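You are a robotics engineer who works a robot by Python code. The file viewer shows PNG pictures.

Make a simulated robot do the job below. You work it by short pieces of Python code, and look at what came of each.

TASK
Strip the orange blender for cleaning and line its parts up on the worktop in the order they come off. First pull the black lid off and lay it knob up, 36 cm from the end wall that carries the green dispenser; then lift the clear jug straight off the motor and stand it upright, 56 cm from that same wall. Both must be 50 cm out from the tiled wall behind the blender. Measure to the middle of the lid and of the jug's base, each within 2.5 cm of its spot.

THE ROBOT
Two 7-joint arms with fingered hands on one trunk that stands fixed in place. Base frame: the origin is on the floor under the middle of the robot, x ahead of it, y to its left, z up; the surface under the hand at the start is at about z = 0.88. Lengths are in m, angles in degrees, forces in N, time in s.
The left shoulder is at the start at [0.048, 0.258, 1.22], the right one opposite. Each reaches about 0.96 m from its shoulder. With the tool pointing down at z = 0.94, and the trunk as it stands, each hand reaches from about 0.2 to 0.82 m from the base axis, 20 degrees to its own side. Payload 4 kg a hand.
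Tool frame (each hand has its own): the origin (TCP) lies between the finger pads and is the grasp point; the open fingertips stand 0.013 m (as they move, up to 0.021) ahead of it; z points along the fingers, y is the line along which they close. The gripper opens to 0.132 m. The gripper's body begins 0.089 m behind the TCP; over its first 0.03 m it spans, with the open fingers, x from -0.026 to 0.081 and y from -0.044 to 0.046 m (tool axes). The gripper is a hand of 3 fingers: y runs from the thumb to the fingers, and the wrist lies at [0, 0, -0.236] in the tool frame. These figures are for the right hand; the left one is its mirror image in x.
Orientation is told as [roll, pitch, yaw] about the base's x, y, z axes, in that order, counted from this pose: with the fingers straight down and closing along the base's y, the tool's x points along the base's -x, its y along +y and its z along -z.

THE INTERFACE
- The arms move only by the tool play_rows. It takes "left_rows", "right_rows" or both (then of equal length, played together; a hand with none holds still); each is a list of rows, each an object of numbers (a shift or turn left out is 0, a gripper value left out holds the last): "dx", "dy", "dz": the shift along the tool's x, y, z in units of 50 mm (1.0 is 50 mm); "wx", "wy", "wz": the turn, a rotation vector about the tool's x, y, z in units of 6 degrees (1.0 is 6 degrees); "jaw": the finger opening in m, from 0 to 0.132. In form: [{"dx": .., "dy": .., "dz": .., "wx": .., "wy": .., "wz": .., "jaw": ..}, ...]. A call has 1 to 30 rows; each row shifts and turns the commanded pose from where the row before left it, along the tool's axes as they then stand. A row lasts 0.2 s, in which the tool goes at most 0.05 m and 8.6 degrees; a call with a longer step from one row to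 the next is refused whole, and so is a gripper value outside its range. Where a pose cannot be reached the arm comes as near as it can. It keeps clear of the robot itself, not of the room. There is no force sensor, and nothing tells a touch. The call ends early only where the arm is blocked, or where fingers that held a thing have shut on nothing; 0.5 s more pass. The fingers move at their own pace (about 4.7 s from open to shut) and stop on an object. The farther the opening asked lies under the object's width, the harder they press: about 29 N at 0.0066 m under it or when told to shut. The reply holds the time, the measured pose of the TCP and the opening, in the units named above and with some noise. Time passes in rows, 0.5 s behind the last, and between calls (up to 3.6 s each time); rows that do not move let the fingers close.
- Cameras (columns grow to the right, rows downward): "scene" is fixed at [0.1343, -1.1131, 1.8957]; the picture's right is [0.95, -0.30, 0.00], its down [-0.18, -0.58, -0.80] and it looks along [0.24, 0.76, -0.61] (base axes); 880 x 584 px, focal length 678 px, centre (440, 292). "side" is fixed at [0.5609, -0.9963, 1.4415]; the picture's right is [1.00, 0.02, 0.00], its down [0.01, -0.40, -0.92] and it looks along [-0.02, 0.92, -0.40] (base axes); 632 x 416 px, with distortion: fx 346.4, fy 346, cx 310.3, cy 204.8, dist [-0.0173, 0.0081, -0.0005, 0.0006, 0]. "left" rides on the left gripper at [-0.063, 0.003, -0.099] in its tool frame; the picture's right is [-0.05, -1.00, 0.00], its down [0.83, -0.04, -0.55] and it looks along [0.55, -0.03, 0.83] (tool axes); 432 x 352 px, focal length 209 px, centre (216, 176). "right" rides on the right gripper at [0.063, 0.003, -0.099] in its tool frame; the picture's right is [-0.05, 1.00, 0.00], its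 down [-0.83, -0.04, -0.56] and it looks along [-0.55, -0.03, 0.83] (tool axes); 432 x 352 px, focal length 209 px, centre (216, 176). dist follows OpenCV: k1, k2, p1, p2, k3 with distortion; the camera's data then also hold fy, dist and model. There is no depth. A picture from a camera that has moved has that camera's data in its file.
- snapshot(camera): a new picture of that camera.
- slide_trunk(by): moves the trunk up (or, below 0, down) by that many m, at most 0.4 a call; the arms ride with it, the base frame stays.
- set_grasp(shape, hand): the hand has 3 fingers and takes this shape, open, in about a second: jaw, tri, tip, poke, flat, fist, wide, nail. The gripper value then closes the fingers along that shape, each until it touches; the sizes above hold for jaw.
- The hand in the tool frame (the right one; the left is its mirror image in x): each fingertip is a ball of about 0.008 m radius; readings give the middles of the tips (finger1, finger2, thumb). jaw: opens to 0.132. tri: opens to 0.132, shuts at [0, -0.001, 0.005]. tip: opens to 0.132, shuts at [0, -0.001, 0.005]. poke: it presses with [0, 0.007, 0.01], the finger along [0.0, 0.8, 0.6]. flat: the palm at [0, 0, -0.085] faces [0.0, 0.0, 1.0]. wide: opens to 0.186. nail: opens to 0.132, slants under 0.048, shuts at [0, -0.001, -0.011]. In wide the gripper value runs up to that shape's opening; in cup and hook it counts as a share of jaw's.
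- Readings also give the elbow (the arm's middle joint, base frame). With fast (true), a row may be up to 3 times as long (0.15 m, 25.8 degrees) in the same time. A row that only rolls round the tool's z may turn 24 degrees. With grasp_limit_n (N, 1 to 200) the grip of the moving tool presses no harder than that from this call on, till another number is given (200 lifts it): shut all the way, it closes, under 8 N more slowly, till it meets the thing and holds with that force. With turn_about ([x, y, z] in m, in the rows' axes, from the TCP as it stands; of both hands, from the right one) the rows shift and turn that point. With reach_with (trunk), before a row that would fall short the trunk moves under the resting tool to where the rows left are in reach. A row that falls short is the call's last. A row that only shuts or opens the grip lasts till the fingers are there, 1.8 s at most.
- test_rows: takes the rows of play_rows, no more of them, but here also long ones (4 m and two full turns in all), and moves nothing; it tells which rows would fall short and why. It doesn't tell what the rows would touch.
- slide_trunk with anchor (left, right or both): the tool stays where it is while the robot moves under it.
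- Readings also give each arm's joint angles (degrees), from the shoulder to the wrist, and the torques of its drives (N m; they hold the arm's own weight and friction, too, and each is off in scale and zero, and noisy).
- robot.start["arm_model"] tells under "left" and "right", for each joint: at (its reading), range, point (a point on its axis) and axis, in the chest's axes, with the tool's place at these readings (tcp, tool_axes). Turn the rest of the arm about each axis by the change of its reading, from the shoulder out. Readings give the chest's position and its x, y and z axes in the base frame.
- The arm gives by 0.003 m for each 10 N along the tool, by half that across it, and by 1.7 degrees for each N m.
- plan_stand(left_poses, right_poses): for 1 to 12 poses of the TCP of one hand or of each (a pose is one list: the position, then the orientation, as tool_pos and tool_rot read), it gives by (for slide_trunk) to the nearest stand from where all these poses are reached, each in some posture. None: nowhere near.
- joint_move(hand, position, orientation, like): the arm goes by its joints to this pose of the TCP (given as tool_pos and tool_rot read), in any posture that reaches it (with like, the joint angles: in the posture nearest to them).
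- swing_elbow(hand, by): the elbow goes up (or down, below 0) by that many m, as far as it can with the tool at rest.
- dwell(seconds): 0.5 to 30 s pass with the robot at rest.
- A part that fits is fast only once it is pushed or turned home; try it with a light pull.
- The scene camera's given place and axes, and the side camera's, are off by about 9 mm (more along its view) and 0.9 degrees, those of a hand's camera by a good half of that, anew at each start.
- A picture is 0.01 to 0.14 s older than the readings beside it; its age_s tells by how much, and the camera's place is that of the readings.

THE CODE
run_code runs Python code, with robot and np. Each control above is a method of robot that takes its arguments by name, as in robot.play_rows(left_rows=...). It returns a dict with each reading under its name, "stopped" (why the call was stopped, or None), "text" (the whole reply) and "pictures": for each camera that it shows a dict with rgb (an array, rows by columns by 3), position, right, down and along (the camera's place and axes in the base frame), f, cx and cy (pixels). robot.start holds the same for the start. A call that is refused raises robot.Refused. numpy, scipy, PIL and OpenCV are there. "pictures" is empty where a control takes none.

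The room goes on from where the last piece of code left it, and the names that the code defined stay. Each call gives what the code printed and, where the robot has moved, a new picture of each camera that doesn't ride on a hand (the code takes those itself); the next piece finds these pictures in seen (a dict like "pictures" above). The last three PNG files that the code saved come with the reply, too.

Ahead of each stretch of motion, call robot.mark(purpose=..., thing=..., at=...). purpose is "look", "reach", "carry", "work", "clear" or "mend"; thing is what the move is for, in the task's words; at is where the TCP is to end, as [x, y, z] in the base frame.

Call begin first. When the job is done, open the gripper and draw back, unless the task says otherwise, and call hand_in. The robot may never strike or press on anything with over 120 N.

Request:
begin()

```text
The code runs in /workdir/runs/start0.
time_s: 0.0
left_tool_pos: [0.3313, 0.3622, 1.416]
left_tool_rot: [-0.1, 0.0, 0.0]
left_opening: 0.1319
left_shape: jaw
left_fingertips: [[-0.012, 0.0748, 0.0042], [0.0116, 0.0742, 0.0056], [0.0002, -0.0749, 0.0036]]
left_joint angles: [19.1, 136.1, 18.8, 89.7, -39.2, 115.3, -75.4]
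left_joint torques: [5.85, 10.31, 5.61, -6.26, 0.76, 0.0, 0.02]
left_elbow: [0.0232, 0.4865, 1.4739]
right_tool_pos: [0.4904, 0.0149, 1.4542]
right_tool_rot: [0.2, 0.1, -0.1]
right_opening: 0.132
right_shape: jaw
right_fingertips: [[0.012, 0.0738, 0.0043], [-0.0122, 0.0742, 0.0051], [0.0002, -0.0744, 0.0041]]
right_joint angles: [158.7, -7.6, -118.2, 42.6, 156.9, -114.9, -40.3]
right_joint torques: [10.92, 8.75, 2.93, -8.19, -0.68, -0.01, -0.05]
right_elbow: [0.2162, -0.1861, 1.5085]
trunk travel left (down, up): [-0.251, 0.21]
chest position: [0.0114, 0.0023, 1.2251]
chest axes: [[0.9932, -0.0006, -0.1168], [0.0004, 1.0, -0.0018], [0.1168, 0.0018, 0.9932]]
at 0 s; pictures: scene, side
```

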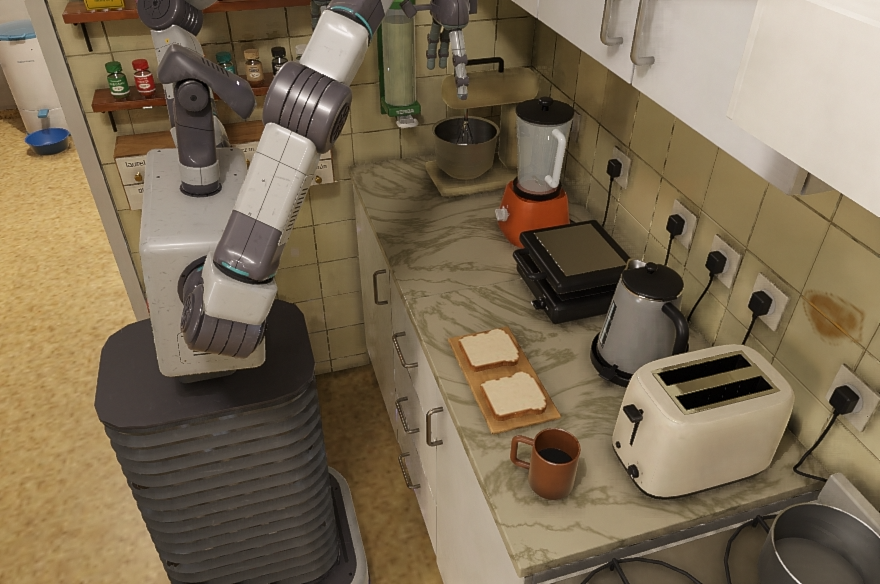

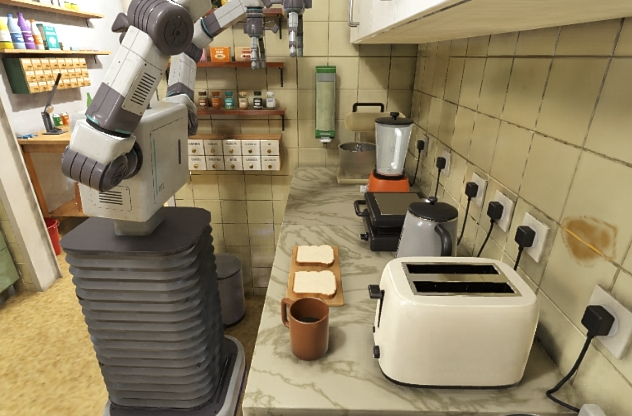

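```python
from PIL import Image
import cv2, json
print(robot.start.keys())
P={}
for c in ['scene','side','left','right']:
    r=robot.snapshot(camera=c)
    p=r['pictures'][c]; P[c]=p
    print(c,{k:v for k,v in p.items() if k!='rgb'})
    Image.fromarray(p['rgb']).save(f'/workdir/runs/start0/s0_{c}.png')
def up(p,box,s,name):
    im=Image.fromarray(p['rgb'] if isinstance(p,dict) else p).crop(box)
    im=im.resize((int(im.width*s),int(im.height*s)),Image.BICUBIC); im.save(name)
up(P['left'],(0,0,432,352),2.5,'a.png')
up(P['right'],(0,0,432,352),2.5,'b.png')
up(P['scene'],(340,40,660,300),4,'c.png')
print(robot.start['arm_model'])
```

```text
dict_keys(['stopped', 'text', 'time_s', 'left_tool_pos', 'left_tool_rot', 'left_opening', 'left_shape', 'left_fingertips', 'left_joint angles', 'left_joint torques', 'left_elbow', 'right_tool_pos', 'right_tool_rot', 'right_opening', 'right_shape', 'right_fingertips', 'right_joint angles', 'right_joint torques', 'right_elbow', 'trunk travel left (down, up)', 'chest position', 'chest axes', 'pictures', 'arm_model'])
scene {'position': array([ 0.1343, -1.1131,  1.8957]), 'right': array([ 0.955 , -0.2965,  0.    ]), 'down': array([-0.1799, -0.5793, -0.795 ]), 'along': array([ 0.2357,  0.7593, -0.6066]), 'f': 677.6, 'cx': 440.0, 'cy': 292.0, 'age_s': 0.114}
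side {'position': array([ 0.5609, -0.9963,  1.4415]), 'right': array([0.9998, 0.0177, 0.    ]), 'down': array([ 0.0071, -0.4012, -0.9159]), 'along': array([-0.0163,  0.9158, -0.4013]), 'f': 346.4, 'cx': 310.3, 'cy': 204.8, 'fy': 346.0, 'dist': array([-0.0173,  0.0081, -0.0005,  0.0006,  0.    ]), 'model': 'radial', 'age_s': 0.102}
left {'position': array([0.3919, 0.3646, 1.5125]), 'right': array([ 5.260e-02, -9.986e-01,  6.000e-04]), 'down': array([-0.83  , -0.0434,  0.5561]), 'along': array([-0.5553, -0.0298, -0.8311]), 'f': 209.4, 'cx': 216.0, 'cy': 176.0, 'age_s': 0.108}
right {'position': array([0.427 , 0.0178, 1.5512]), 'right': array([0.0534, 0.9986, 0.0022]), 'down': array([ 0.8317, -0.0457,  0.5534]), 'along': array([ 0.5527, -0.0277, -0.8329]), 'f': 209.4, 'cx': 216.0, 'cy': 176.0, 'age_s': 0.127}
{'left': {'at': [19.12, 136.06, 18.83, 89.72, -39.25, 115.25, -75.37], 'range': [[-66.0, 170.0], [-23.0, 147.0], [-147.0, 147.0], [2.0, 144.0], [-164.0, 164.0], [-115.0, 115.0], [-172.0, 172.0]], 'point': [[0.0368, 0.1824, 0.001], [0.0368, 0.2559, 0.0011], [0.0126, 0.3265, 0.0705], [-0.0181, 0.4838, 0.2489], [0.0718, 0.4783, 0.333], [0.2627, 0.3571, 0.4642], [0.2692, 0.3572, 0.4096]], 'axis': [[0.0002, -1.0, -0.0018], [0.944, -0.0004, 0.3299], [0.2377, -0.6926, -0.681], [0.5213, 0.6825, -0.5123], [-0.8185, 0.2299, -0.5266], [0.2508, 0.9675, 0.0325], [-0.1184, -0.0027, 0.993]], 'slides': [False, False, False, False, False, False, False], 'tcp': [0.2907, 0.3577, 0.2295], 'tool_axes': [[-0.993, 0.0003, -0.1184], [0.0, 1.0, 0.0027], [0.1184, 0.0027, -0.993]]}, 'right': {'at': [158.72, -7.63, -118.19, 42.55, 156.86, -114.94, -40.35], 'range': [[-66.0, 170.0], [-23.0, 147.0], [-147.0, 147.0], [2.0, 144.0], [-164.0, 164.0], [-115.0, 115.0], [-172.0, 172.0]], 'point': [[0.0369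, -0.1869, 0.0003], [0.0369, -0.2604, 0.0002], [0.0733, -0.2471, 0.0944], [0.1708, -0.1883, 0.3054], [0.2327, -0.1239, 0.3904], [0.4168, 0.0081, 0.5209], [0.4234, 0.0085, 0.4663]], 'axis': [[0.0002, -1.0, -0.0018], [0.9327, 0.0009, -0.3607], [0.3574, 0.1312, 0.9247], [-0.8448, 0.4676, 0.2602], [0.5326, 0.6878, 0.4932], [0.7566, -0.6481, 0.0869], [0.1195, 0.0064, -0.9928]], 'slides': [False, False, False, False, False, False, False], 'tcp': [0.4451, 0.0096, 0.2863], 'tool_axes': [[-0.9928, 0.0009, -0.1194], [0.0002, 1.0, 0.0064], [0.1195, 0.0064, -0.9928]]}}
at 0 s; pictures: a.png, b.png, c.png
```

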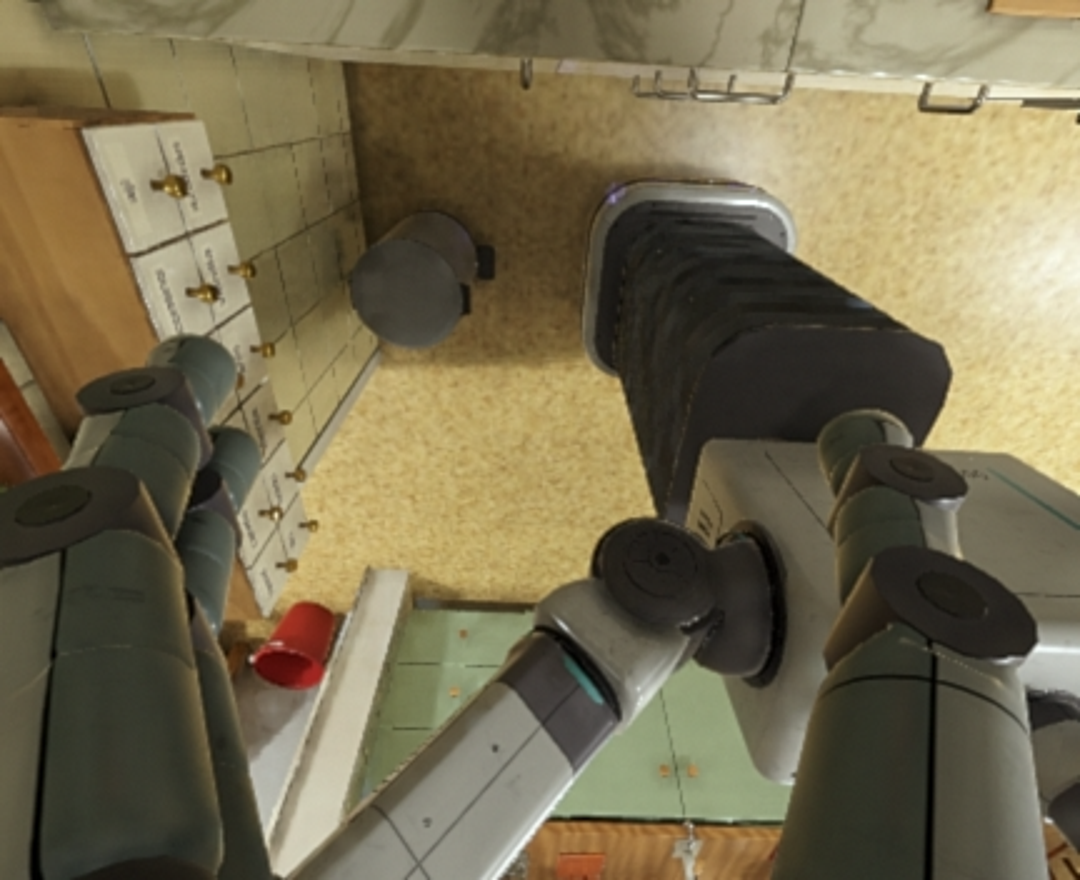

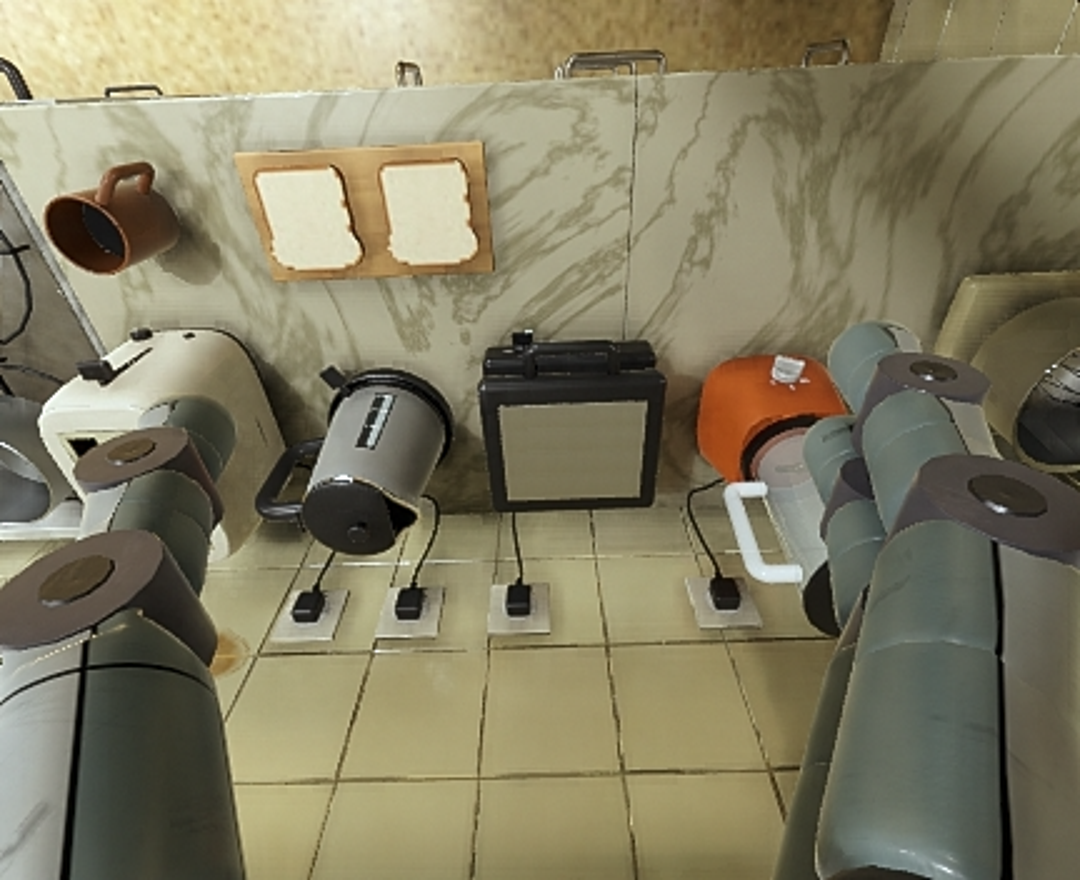

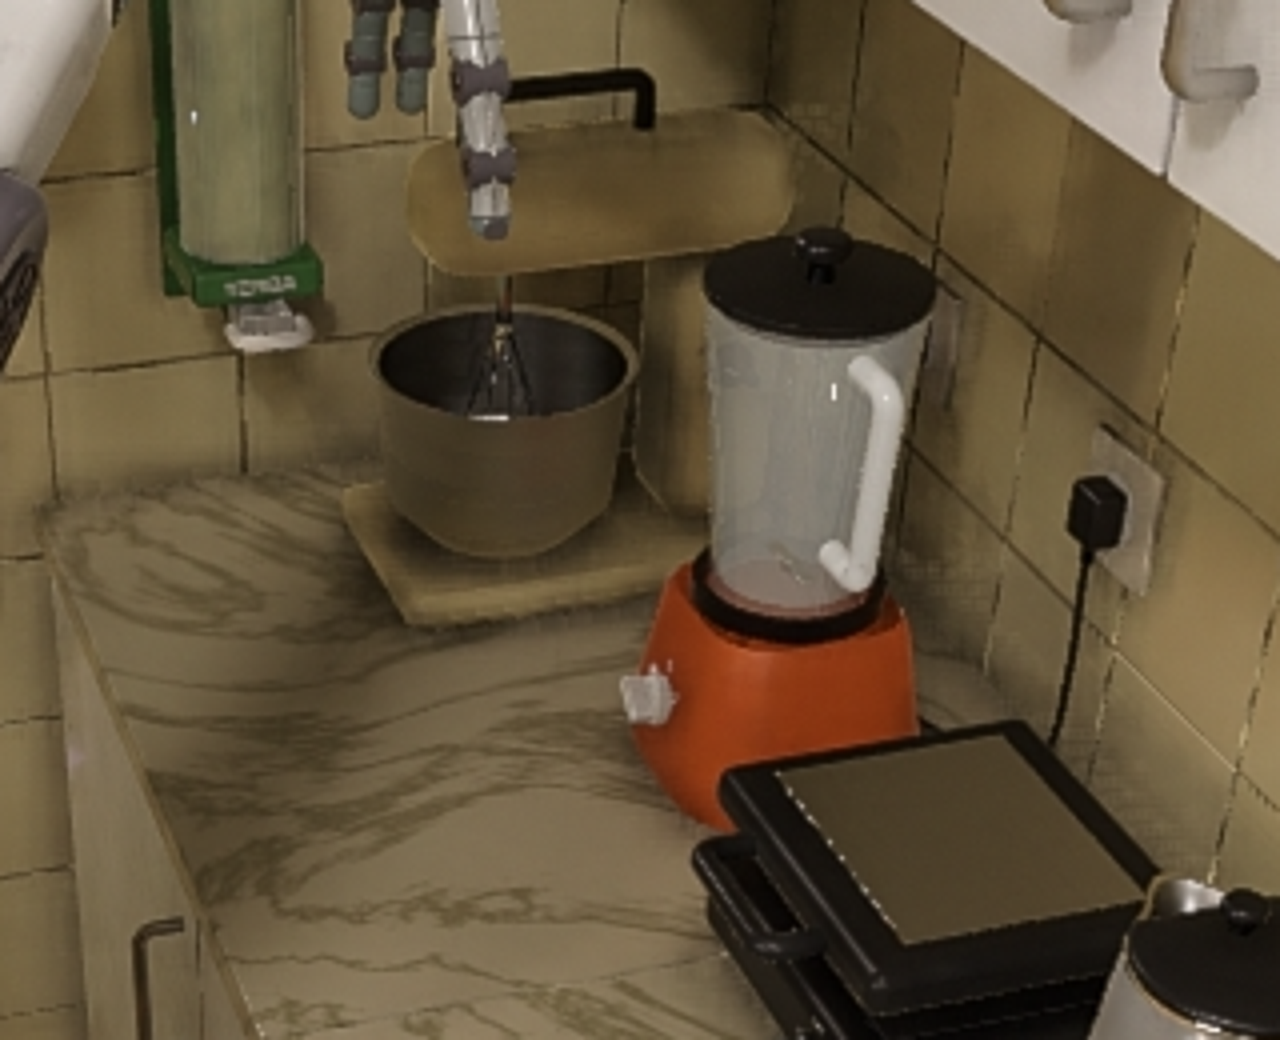

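```python
from PIL import ImageDraw
def zoom(p,box,s,name,step=20,gain=1.0,pts=None):
    a=p['rgb'] if isinstance(p,dict) else p
    if gain!=1.0: a=(255*(a/255.)**(1/gain)).astype(np.uint8)
    im=Image.fromarray(a).crop(box)
    im=im.resize((int(im.width*s),int(im.height*s)),Image.BICUBIC)
    d=ImageDraw.Draw(im)
    for x in range((box[0]//step+1)*step,box[2],step):
        X=(x-box[0])*s; d.line([(X,0),(X,8)],fill=(0,255,255)); d.text((X+2,8),str(x),fill=(0,255,255))
    for y in range((box[1]//step+1)*step,box[3],step):
        Y=(y-box[1])*s; d.line([(0,Y),(8,Y)],fill=(0,255,255)); d.text((10,Y-5),str(y),fill=(0,255,255))
    if pts is not None:
        for q in pts:
            X=(q[0]-box[0])*s;Y=(q[1]-box[1])*s
            d.ellipse([X-1.5,Y-1.5,X+1.5,Y+1.5],fill=(255,0,255))
    im.save(name)
def ray(p,u,v):
    x=(u-p['cx'])/p['f']; y=(v-p['cy'])/p.get('fy',p['f'])
    if 'dist' in p:
        K=np.array([[p['f'],0,p['cx']],[0,p['fy'],p['cy']],[0,0,1]])
        x,y=cv2.undistortPoints(np.array([[[u,v]]],float),K,np.array(p['dist']))[0,0]
    d=x*np.array(p['right'])+y*np.array(p['down'])+np.array(p['along'])
    return np.array(p['position']),d/np.linalg.norm(d)
def hit(p,u,v,val=0.88,ax=2):
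    o,d=ray(p,u,v); return o+d*(val-o[ax])/d[ax]
def proj(p,X):
    X=np.atleast_2d(X)-np.array(p['position'])
    z=X@p['along']; x=X@p['right']/z; y=X@p['down']/z
    if 'dist' in p:
        k1,k2,p1,p2,k3=p['dist']; r2=x*x+y*y; k=1+k1*r2+k2*r2*r2
        x,y=x*k+2*p1*x*y+p2*(r2+2*x*x), y*k+p1*(r2+2*y*y)+2*p2*x*y
    return np.stack([p['cx']+p['f']*x,p['cy']+p.get('fy',p['f'])*y],1)
def tri(obs):
    A=np.zeros((3,3));b=np.zeros(3)
    for p,u,v in obs:
        o,d=ray(p,u,v);M=np.eye(3)-np.outer(d,d);A+=M;b+=M@o
    X=np.linalg.solve(A,b)
    return X,[np.round(proj(p,X)[0]-[u,v],1) for p,u,v in obs]
def avg(c,n=6):
    ps=[robot.snapshot(camera=c)['pictures'][c] for _ in range(n)]
    p=dict(ps[-1]); p['rgb']=np.mean([q['rgb'] for q in ps],0).round().astype(np.uint8)
    for k in ['position','right','down','along']: p[k]=np.mean([q[k] for q in ps],0)
    return p
for c in P: P[c]=avg(c)
np.set_printoptions(precision=4,suppress=True)
zoom(P['side'],(260,40,480,260),5,'a.png')
zoom(P['side'],(220,200,632,416),3,'b.png')
zoom(P['scene'],(400,280,880,584),2.6,'c.png')
```

```text
at 0 s; pictures: a.png, b.png, c.png
```

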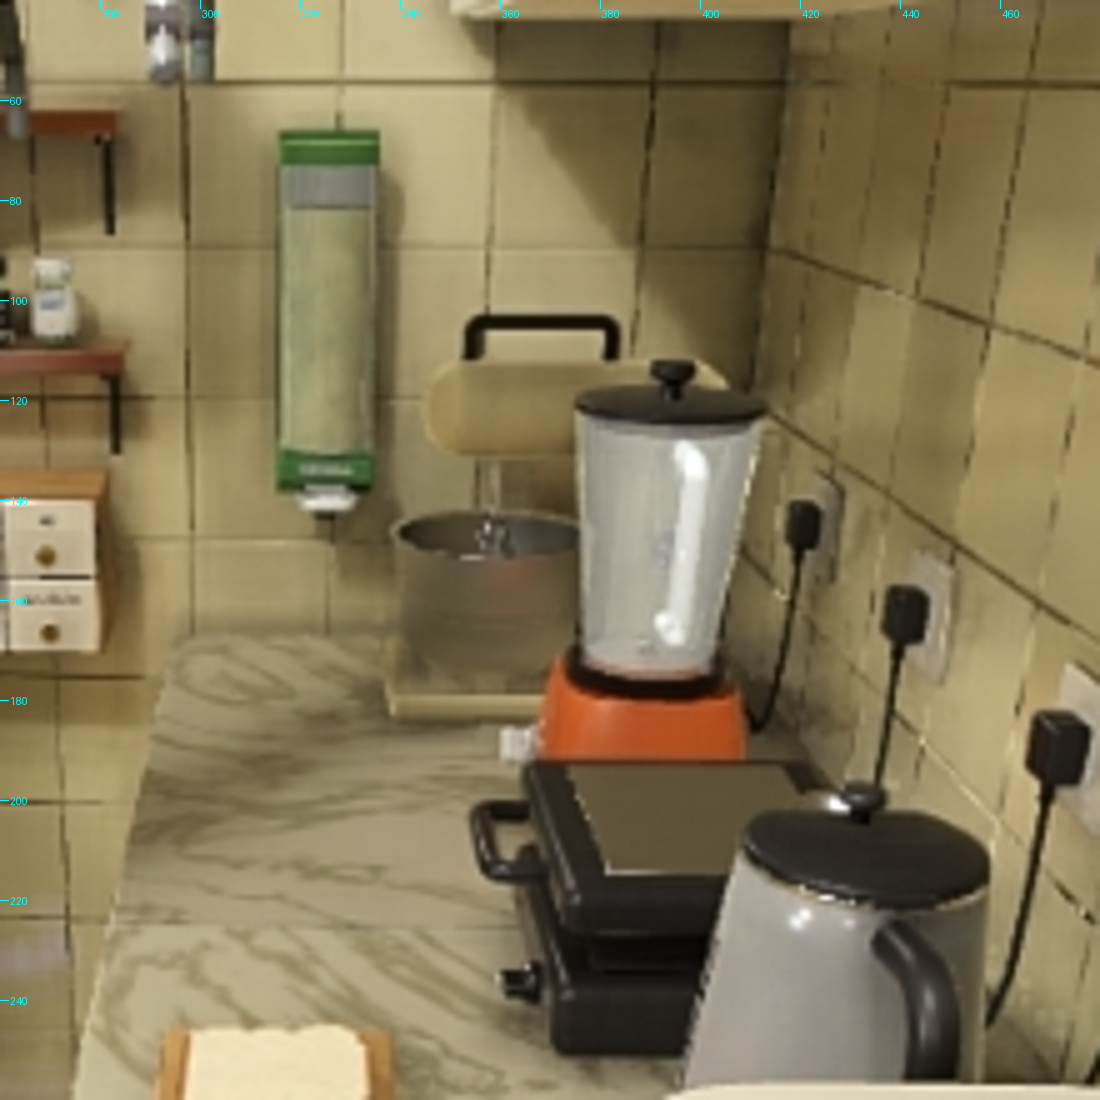

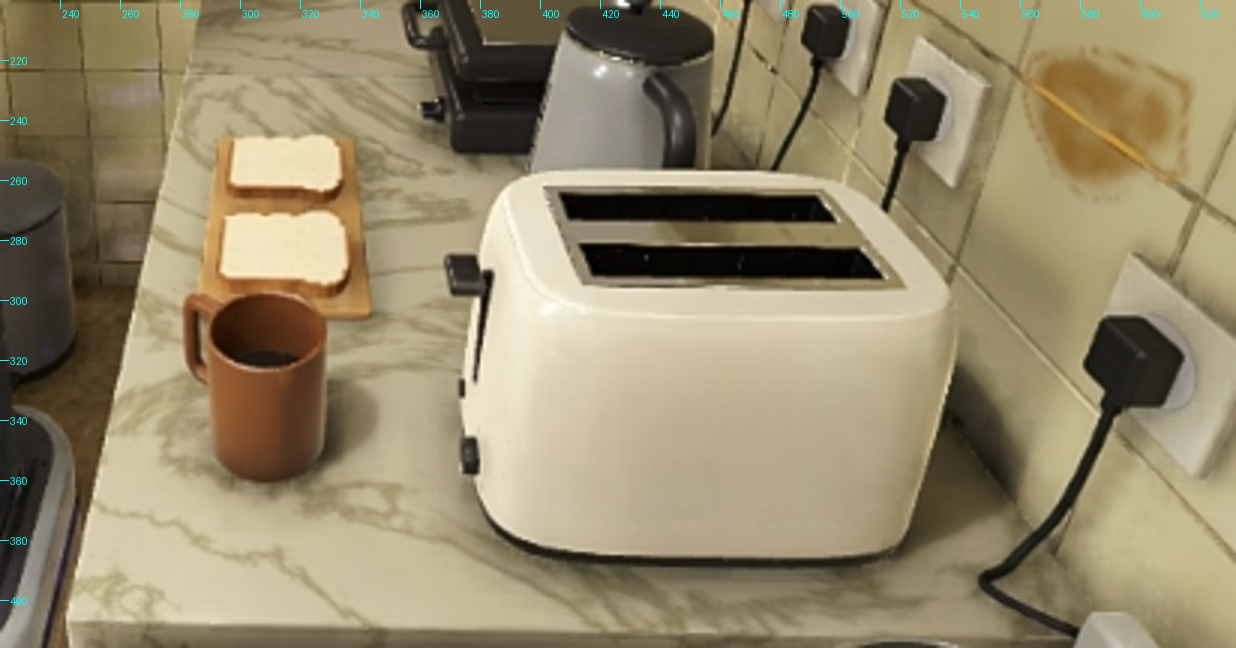

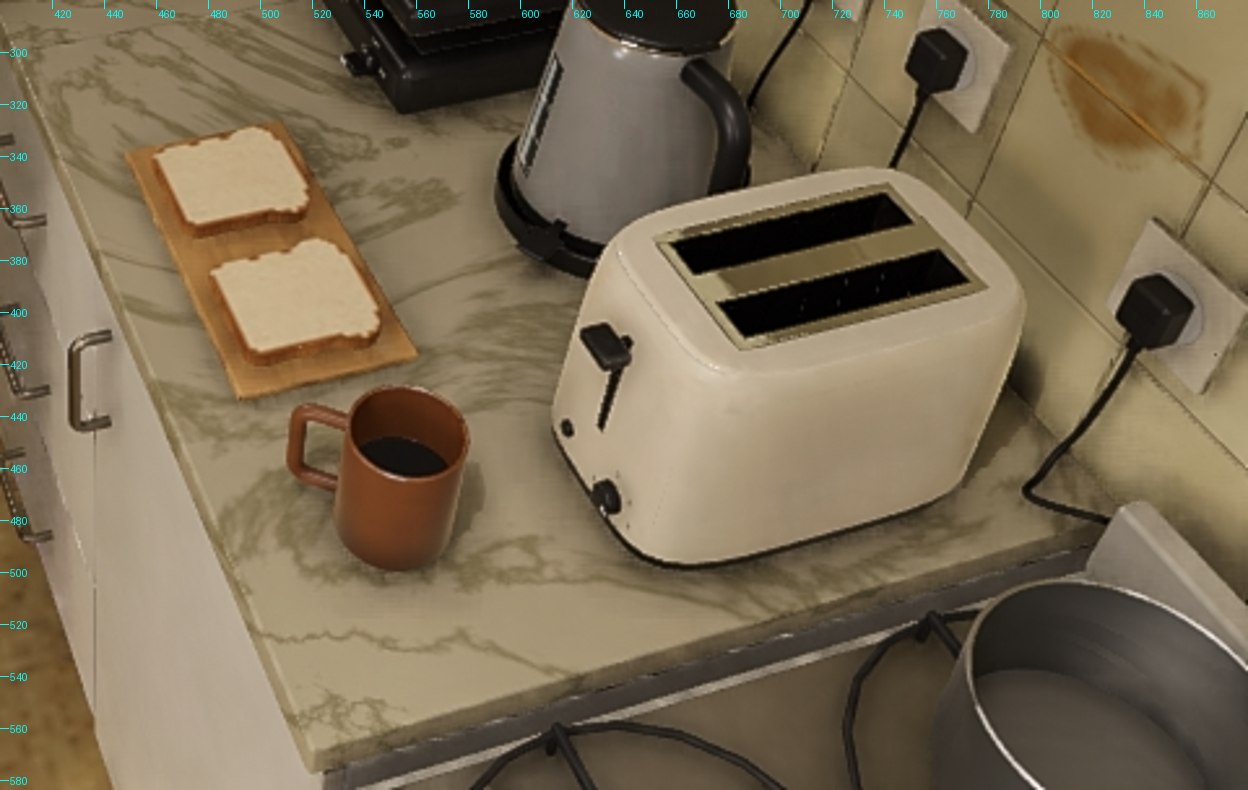

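```python
zoom(P['right'],(0,0,220,180),6,'a.png')
zoom(P['right'],(212,0,432,180),6,'b.png')
zoom(P['right'],(90,160,350,352),5,'c.png')
```

```text
at 0 s; pictures: a.png, b.png, c.png
```

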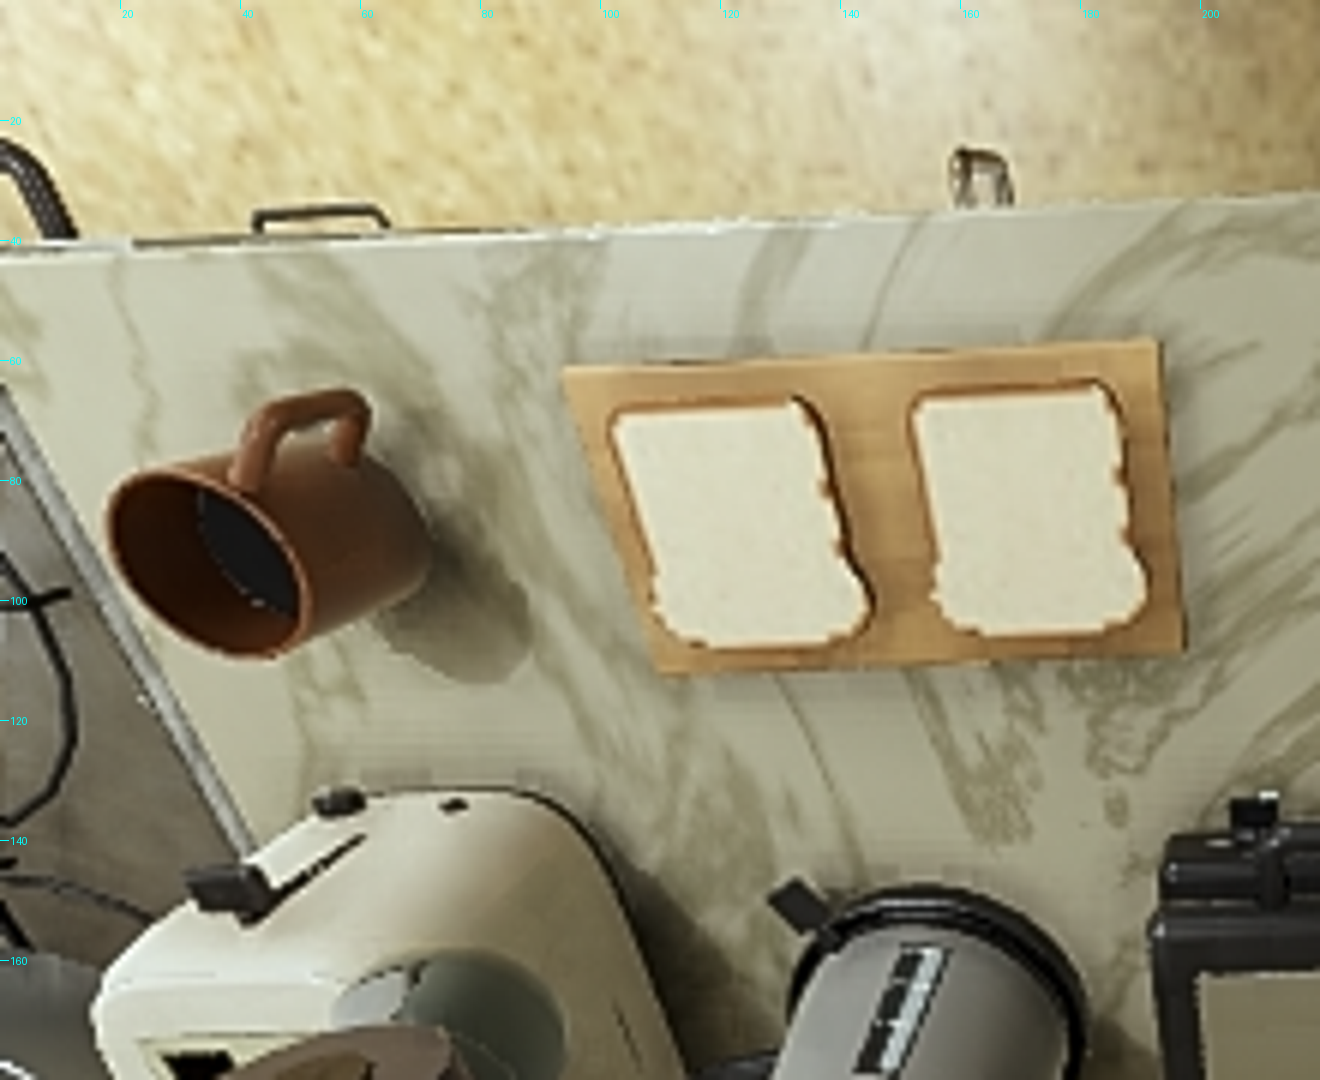

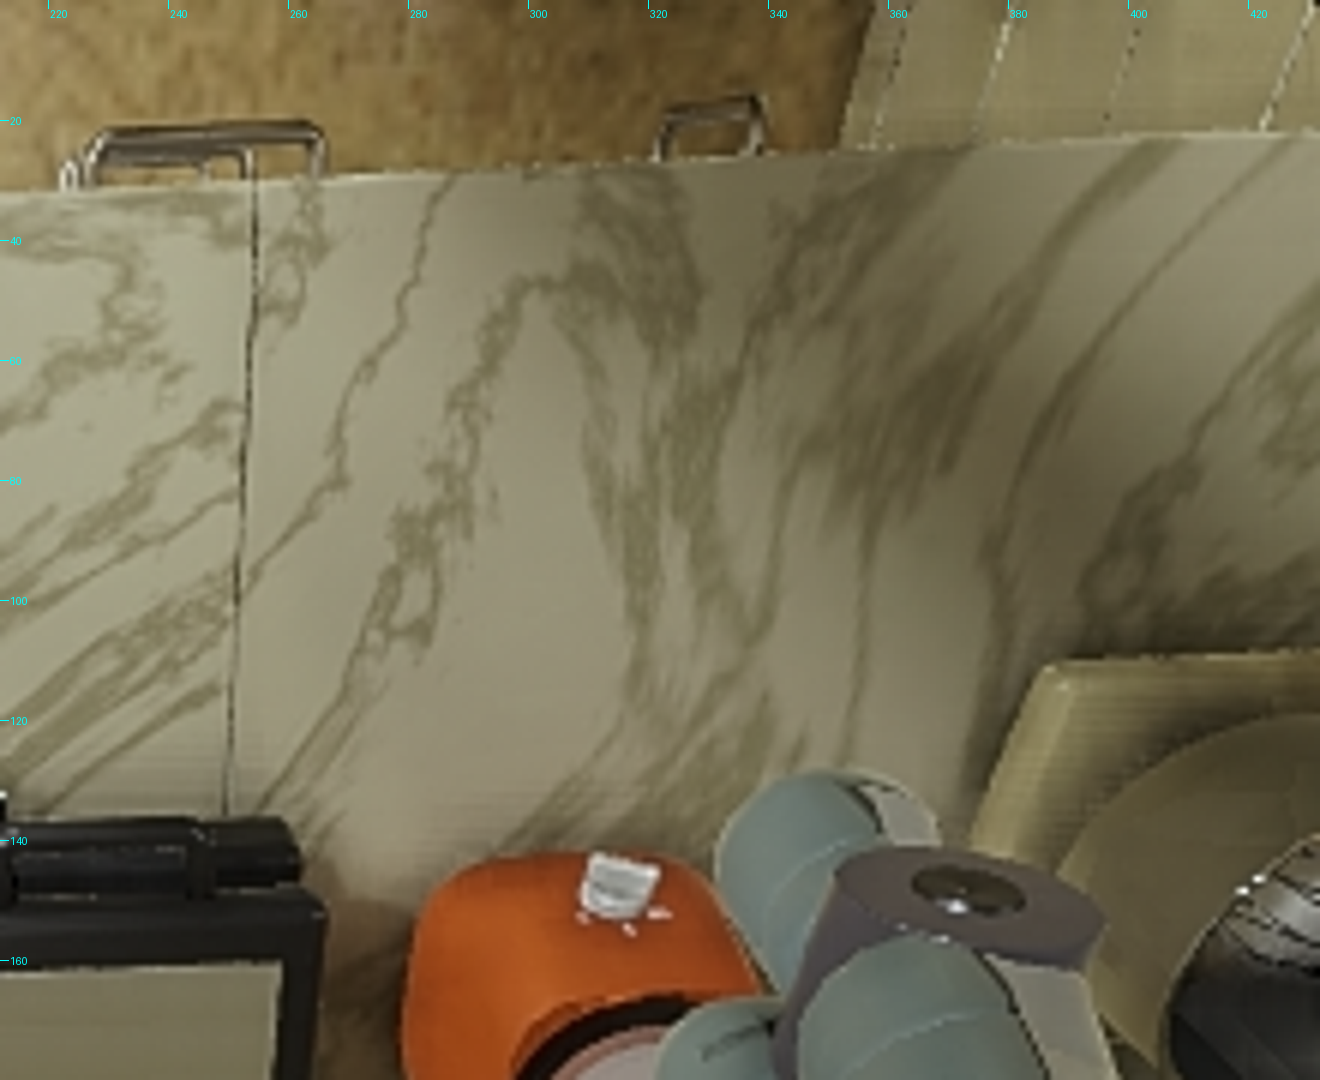

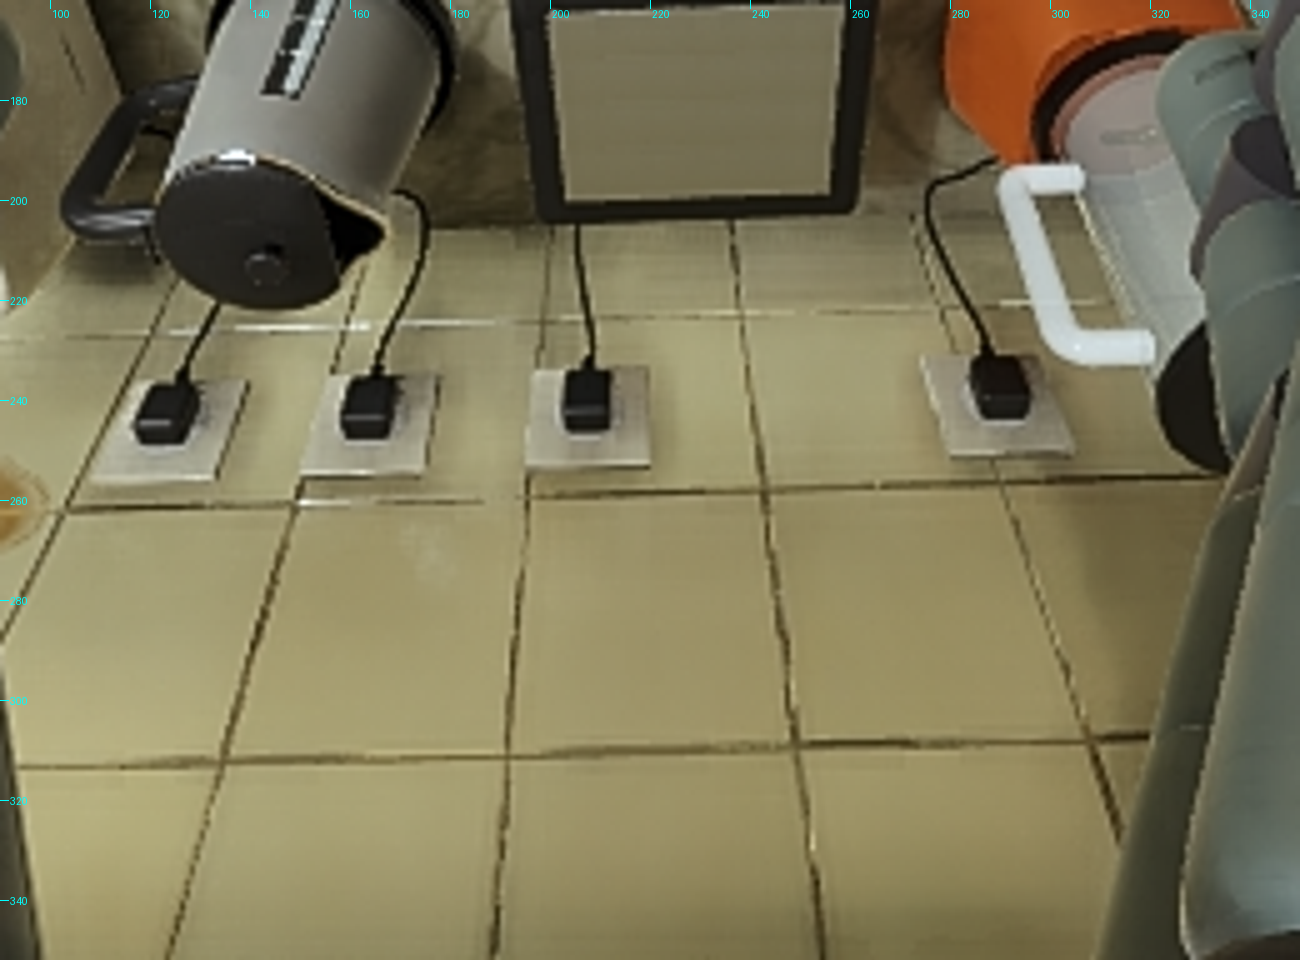

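```python
zoom(P['scene'],(330,0,590,220),5,'a.png',gain=1.3)
zoom(P['scene'],(500,130,800,370),4.5,'b.png',gain=1.3)
zoom(P['left'],(0,0,432,160),3.2,'c.png',gain=1.3)
```

```text
at 0 s; pictures: a.png, b.png, c.png
```

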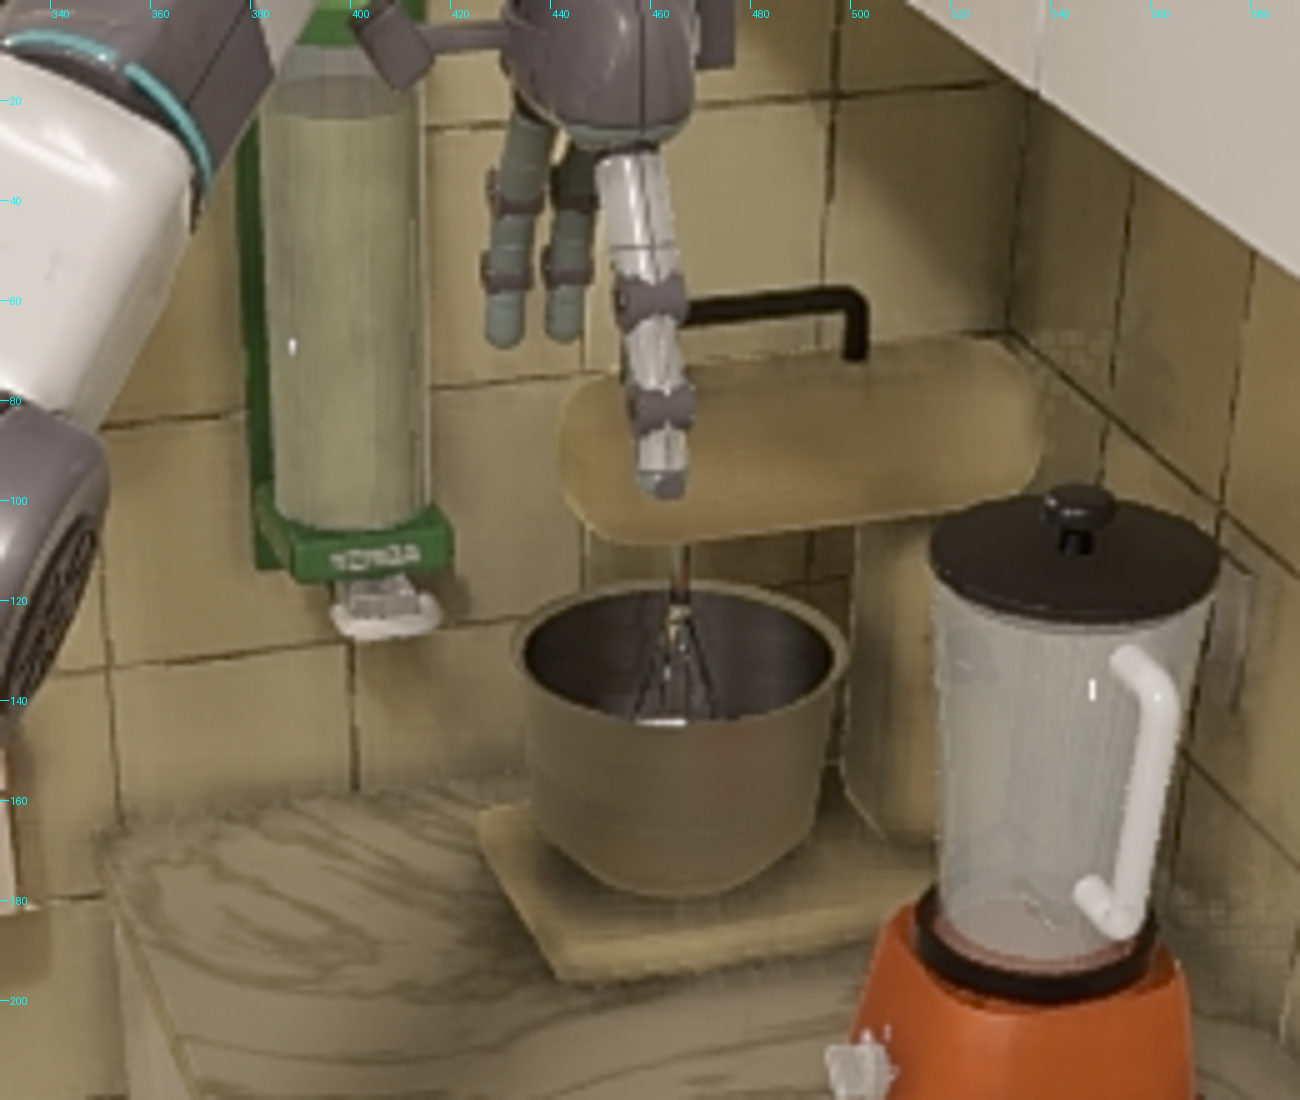

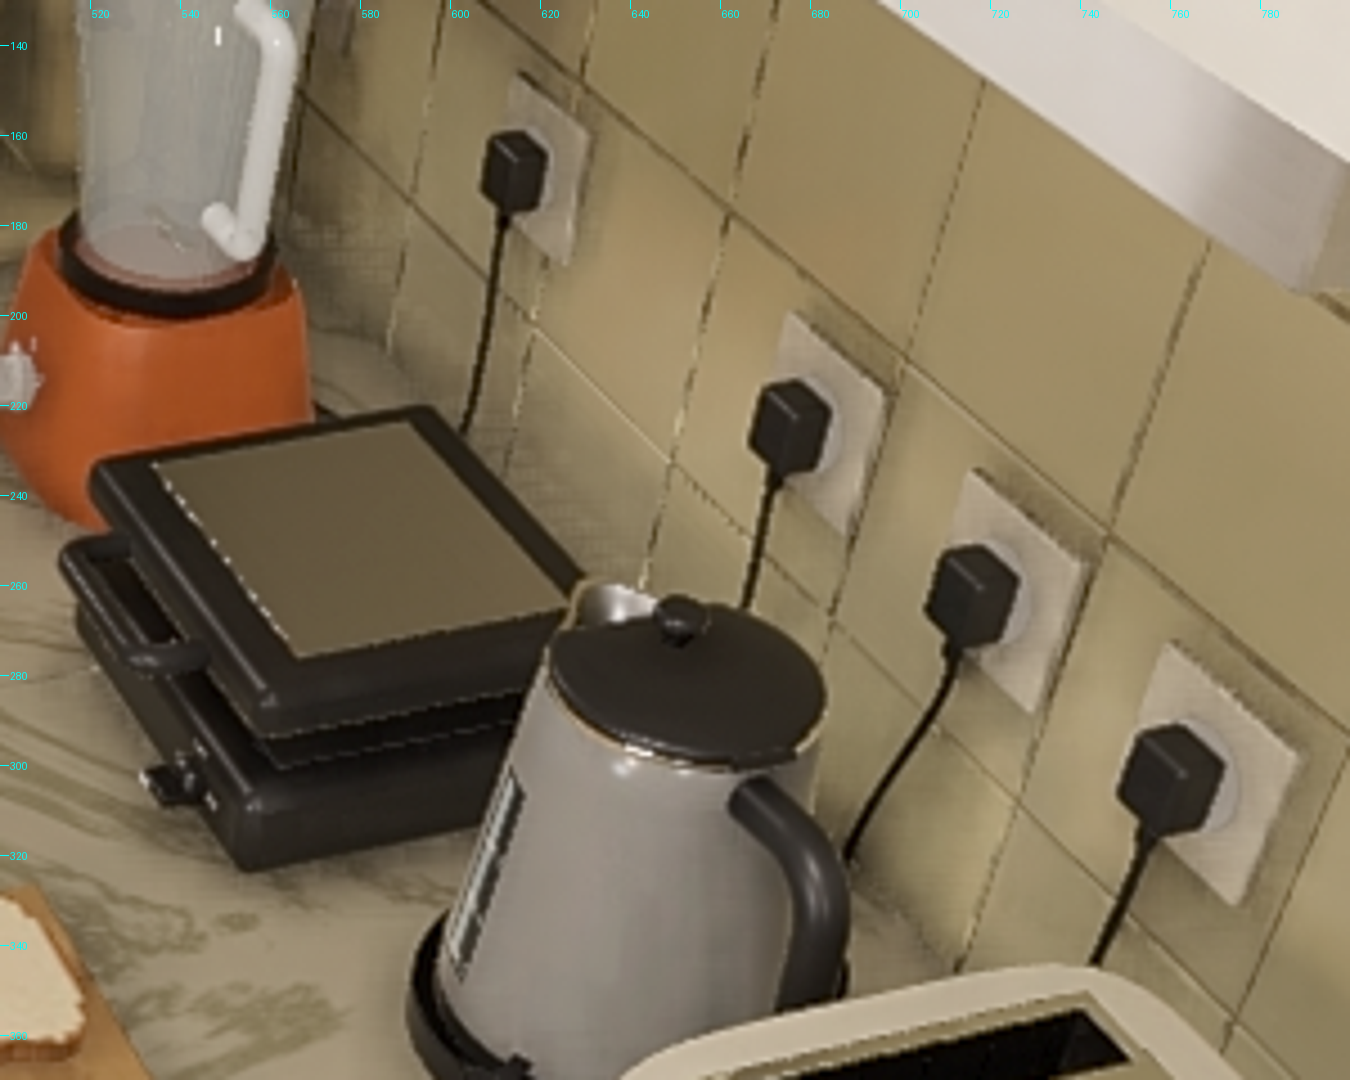

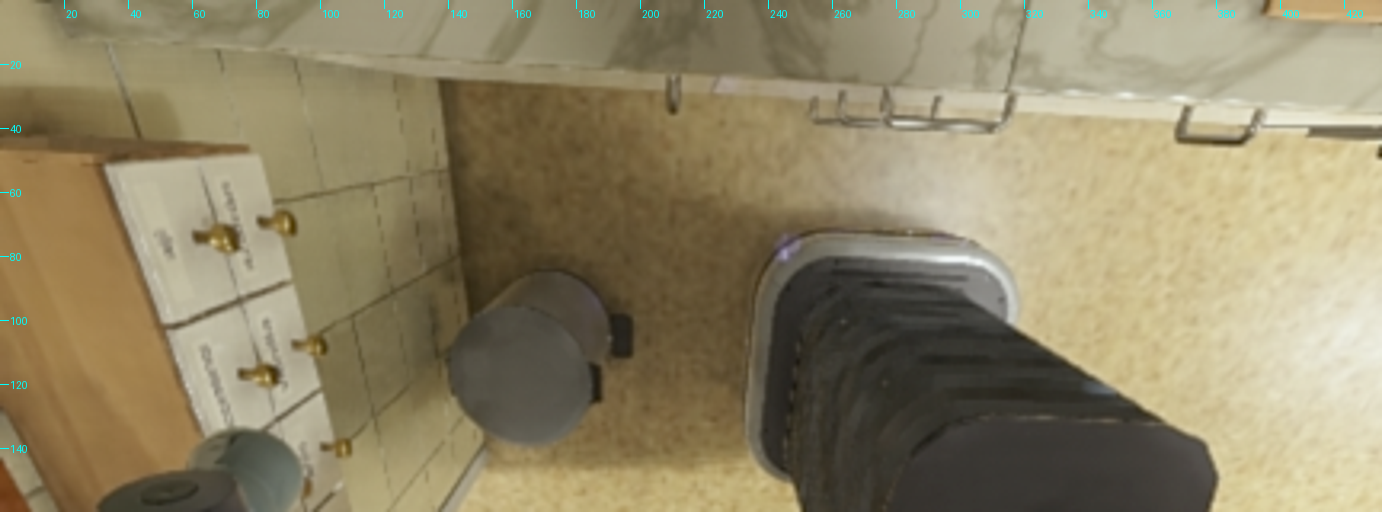

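```python
from scipy.spatial.transform import Rotation as Ro
from scipy.optimize import least_squares
R0=np.diag([-1.,1,-1])
def toolR(rpy): return Ro.from_euler('xyz',rpy,degrees=True).as_matrix()@R0
def rpy(R): return Ro.from_matrix(R@R0.T).as_euler('xyz',degrees=True)
st=robot.start
def tips(r,h): return np.array(r[h+'_tool_pos'])+np.array(r[h+'_fingertips'])@toolR(r[h+'_tool_rot']).T
V={'S':('scene',P['scene']),'D':('side',P['side']),'R':('right',P['right']),'L':('left',P['left'])}
free={
'B1':{'S':(448.1,338.5),'D':(293,246),'R':(193,56.7),'L':(396.5,4.3)},
'B2':{'S':(508.8,326.9),'D':(338,246.3),'R':(197.2,108.5)},
'B3':{'S':(560.8,415.4),'D':(343.3,304.3),'R':(109.8,112.5)},
'B4':{'S':(491.9,432.3),'R':(93.7,61.3)},
'G1':{'S':(534,233.1),'D':(373.4,193),'R':(258.8,160.5)},
'G2':{'S':(590.7,223.6),'D':(416.6,193.2),'R':(255.8,198.8)},
'G3':{'S':(566.4,276.4),'D':(381.4,214.6),'R':(199.7,162)},
'KK':{'S':(651.1,266),'D':(432.4,199),'R':(143,213.4)},
'knob':{'S':(545.8,101.4),'D':(394.6,114.2)},
'hTop':{'S':(555,131.5),'D':(396.6,129.8),'R':(319.5,229.5)},
'hBot':{'S':(547.8,178),'D':(393.2,164.6),'R':(305.5,195.6)},
'dial':{'S':(500.5,214.5),'D':(362.5,188.8),'R':(315,147.3)},
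'T1':{'S':(651.5,371),'D':(401,262)},
'T2':{'S':(741.5,350.4),'D':(494.3,263)},
'T3':{'S':(779.8,390.4),'D':(522,296)},
'T4':{'S':(684.6,414.6),'D':(413.7,295)},
}
tr=tips(st,'right')
known=[('S',tr[0],(430.8,66.4)),('S',tr[1],(442.8,65)),('S',tr[2],(462.2,95.6)),('D',tr[2],(292.8,54)),('D',tr[1],(300.2,54))]
# back wall tiles (i along +y, j up)
back=[('R',-1,2,(149.2,261)),('R',0,2,(195.8,259.2)),('R',1,2,(242.8,258)),('R',2,2,(290.6,256.4)),('R',-2,2,(103.2,262.2)),
('R',-2,1,(120,226.6)),('R',-1,1,(159.4,225.4)),('R',0,1,(198.8,224.2)),('R',1,1,(238.4,223)),('R',2,1,(278.8,221.6)),
('R',-1,3,(134.8,312.4)),('R',0,3,(191.8,311.2)),('R',1,3,(249,309.4)),('R',2,3,(307.8,307.6)),
('S',2,2,(629.6,147.8)),('S',1,2,(662,176.2)),('S',0,2,(700.9,209.8)),('S',-1,2,(746.7,248.7)),
('S',2,1,(618.4,201.6)),('S',1,1,(649.3,232.4)),('S',0,1,(684.7,267.8)),('S',-1,1,(726.4,309.1)),('S',-2,1,(773.8,357.1)),('S',3,1,(591.8,175.1))]
end=[('S',3,3,(496.8,19.4)),('S',1,1,(400.2,128.6)),('S',0,1,(351.8,133.6)),('S',2,2,(446.8,74.8)),
('D',0,4,(297.2,56.4)),('D',1,4,(328.2,56.4)),('D',2,4,(359.2,56.4)),('D',3,4,(391,56.4)),('D',0,3,(297.4,89)),('D',2,3,(358,89.2)),('D',3,3,(388.2,89.4)),('D',0,2,(297.8,119.4)),('D',0,1,(298.2,147.6)),('D',1,1,(326,148))]
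corner=[('S',2,(531.6,66.4)),('D',4,(417,56.6)),('D',3,(413.8,89.8))]
# line observations: (view, kind, uv)
lines=[('R','front',(100,38.5)),('R','front',(254.3,30.3)),('R','front',(400,22.7)),('L','front',(316.5,27.5)),('L','front',(150,20)),
('D','front',(243.3,407)),('D','front',(282,225)),('S','front',(519,568)),('S','front',(389.5,269)),
('R','backtop',(185,205.6)),('R','backtop',(268,203)),('S','backtop',(712.7,345.5)),('S','backtop',(586.2,208.5)),
('S','endtop',(401,158.6)),('S','endtop',(353.8,164)),('D','endtop',(298.4,166.8)),('D','endtop',(325.6,167)),
('L','endfloor',(138,27)),('L','endfloor',(145.5,95)),('R','endfloor',(352,24)),('R','endfloor',(357,2))]
CN=['scene','side','right','left']
def corr(p,c):
    q=dict(p); M=np.stack([p['right'],p['down'],p['along']],1)
    U,_,Vt=np.linalg.svd(M); M=U@Vt
    q['position']=np.array(p['position'])+M@c[:3]
    M2=M@Ro.from_rotvec(c[3:6]).as_matrix()
    q['right'],q['down'],q['along']=M2.T
    return q
def BA(verbose=True):
    names=list(free)
    X0=[tri([(V[k][1],*uv) for k,uv in free[n].items()])[0] for n in names]
    g0=[1.05,0.85,0.88,0.0,0.15,0.15,-0.03,0.82,0.47,0.45] # Xw,Yw,Zt,yaw,tw,th,y0,z0,x0,Xf
    x0=np.r_[np.zeros(24),g0,np.ravel(X0)]
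    def f(x,lab=None):
        C={n:x[6*i:6*i+6] for i,n in enumerate(CN)}
        Q={k:corr(p,C[n]) for k,(n,p) in V.items()}
        Xw,Yw,Zt,yaw,tw,th,y0,z0,xx0,Xf=x[24:34]; Rz=Ro.from_rotvec([0,0,yaw]).as_matrix()
        res=[]
        def add(l,r):
            res.extend(np.ravel(r))
            if lab is not None: lab.append((l,np.round(r,1)))
        for n in CN:
            s=1 if n in('scene','side') else .55
            add(n,np.r_[C[n][:3]/(s*np.array([.006,.006,.01])),C[n][3:]/(s*np.radians(.6))])
        add('zt',[(Zt-.88)/.005]); add('yaw',[yaw/.05])
        for i,n in enumerate(names):
            for k,uv in free[n].items(): add(n+k,(proj(Q[k],x[34+3*i:37+3*i])[0]-uv)/.7)
        for k,X,uv in known: add('kn'+k,(proj(Q[k],X)[0]-uv)/1.)
        for k,i,j,uv in back: add(f'b{k}{i}{j}',(proj(Q[k],Rz@[Xw,y0+i*tw,z0+j*th])[0]-uv)/.6)
        for k,i,j,uv in end: add(f'e{k}{i}{j}',(proj(Q[k],Rz@[xx0+i*tw,Yw,z0+j*th])[0]-uv)/.6)
        for k,j,uv in corner: add(f'c{k}{j}',(proj(Q[k],Rz@[Xw,Yw,z0+j*th])[0]-uv)/1)
        for k,kind,uv in lines:
            a,d={'front':([Xf,0,Zt],[0,1,0]),'backtop':([Xw,0,Zt],[0,1,0]),'endtop':([0,Yw,Zt],[1,0,0]),'endfloor':([0,Yw,0],[1,0,0])}[kind]
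            o,rr=ray(Q[k],*uv); n=np.cross(Rz@a-o,Rz@d); n/=np.linalg.norm(n)
            add(kind+k,[n@rr*Q[k]['f']/1.])
        return np.array(res)
    s=least_squares(f,x0,loss='soft_l1',f_scale=2,x_scale='jac')
    sd=np.sqrt(np.diag(np.linalg.inv(s.jac.T@s.jac)))
    lab=[];f(s.x,lab)
    if verbose:
        print([ (l,r) for l,r in lab if np.abs(r).max()>1.8])
        print('Xw,Yw,Zt,yaw,tw,th,y0,z0,x0,Xf',s.x[24:34],sd[24:34])
        for i,n in enumerate(CN): print(n,s.x[6*i:6*i+3],np.degrees(s.x[6*i+3:6*i+6]))
        for i,n in enumerate(names): print(n,s.x[34+3*i:37+3*i],sd[34+3*i:37+3*i])
    return {n:s.x[6*i:6*i+6] for i,n in enumerate(CN)},s.x[24:34],{n:s.x[34+3*i:37+3*i] for i,n in enumerate(names)}
CC,G,PT=BA()
```

```text
[('frontS', array([-1.9]))]
Xw,Yw,Zt,yaw,tw,th,y0,z0,x0,Xf [ 1.0342  0.8422  0.8785  0.0023  0.1534  0.1529 -0.0725  0.8326  0.4465
  0.4242] [0.0032 0.0059 0.0032 0.0034 0.0007 0.0008 0.0036 0.0035 0.0021 0.0018]
scene [-0.0058 -0.0007  0.0094] [-0.6236 -0.0768 -0.3411]
side [-0.0047 -0.003  -0.0047] [ 0.3227 -0.3584 -0.1407]
right [0.0011 0.0015 0.0006] [-0.5199  0.4904 -0.5142]
left [-0.0011 -0.0011 -0.0028] [ 0.1757 -0.3458 -0.0707]
B1 [ 0.4775 -0.0438  0.8905] [0.0018 0.0028 0.0034]
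B2 [ 0.6198 -0.0455  0.8909] [0.0022 0.0033 0.0037]
B3 [ 0.6197 -0.3213  0.8911] [0.0023 0.0033 0.0035]
B4 [ 0.4773 -0.3205  0.8896] [0.0023 0.0032 0.0036]
G1 [0.7494 0.1372 1.0032] [0.0027 0.0038 0.0034]
G2 [0.9002 0.1379 1.0029] [0.0034 0.0042 0.0035]
G3 [ 0.7488 -0.0419  1.0019] [0.0025 0.0033 0.0031]
KK [ 0.8384 -0.202   1.1213] [0.0027 0.0033 0.0024]
knob [0.8394 0.3303 1.2454] [0.0044 0.0091 0.0037]
hTop [0.8361 0.2578 1.2003] [0.0031 0.0041 0.0026]
hBot [0.8388 0.2719 1.0675] [0.0033 0.0045 0.0034]
dial [0.7384 0.3238 0.9485] [0.0031 0.0049 0.0042]
T1 [ 0.7193 -0.4198  1.0765] [0.0033 0.0047 0.0041]
T2 [ 0.9003 -0.4187  1.0753] [0.005  0.0056 0.0048]
T3 [ 0.9005 -0.5196  1.0751] [0.0056 0.0056 0.0053]
T4 [ 0.7188 -0.521   1.0758] [0.0035 0.0046 0.0043]
at 0 s; pictures: none, as the robot has not moved
```

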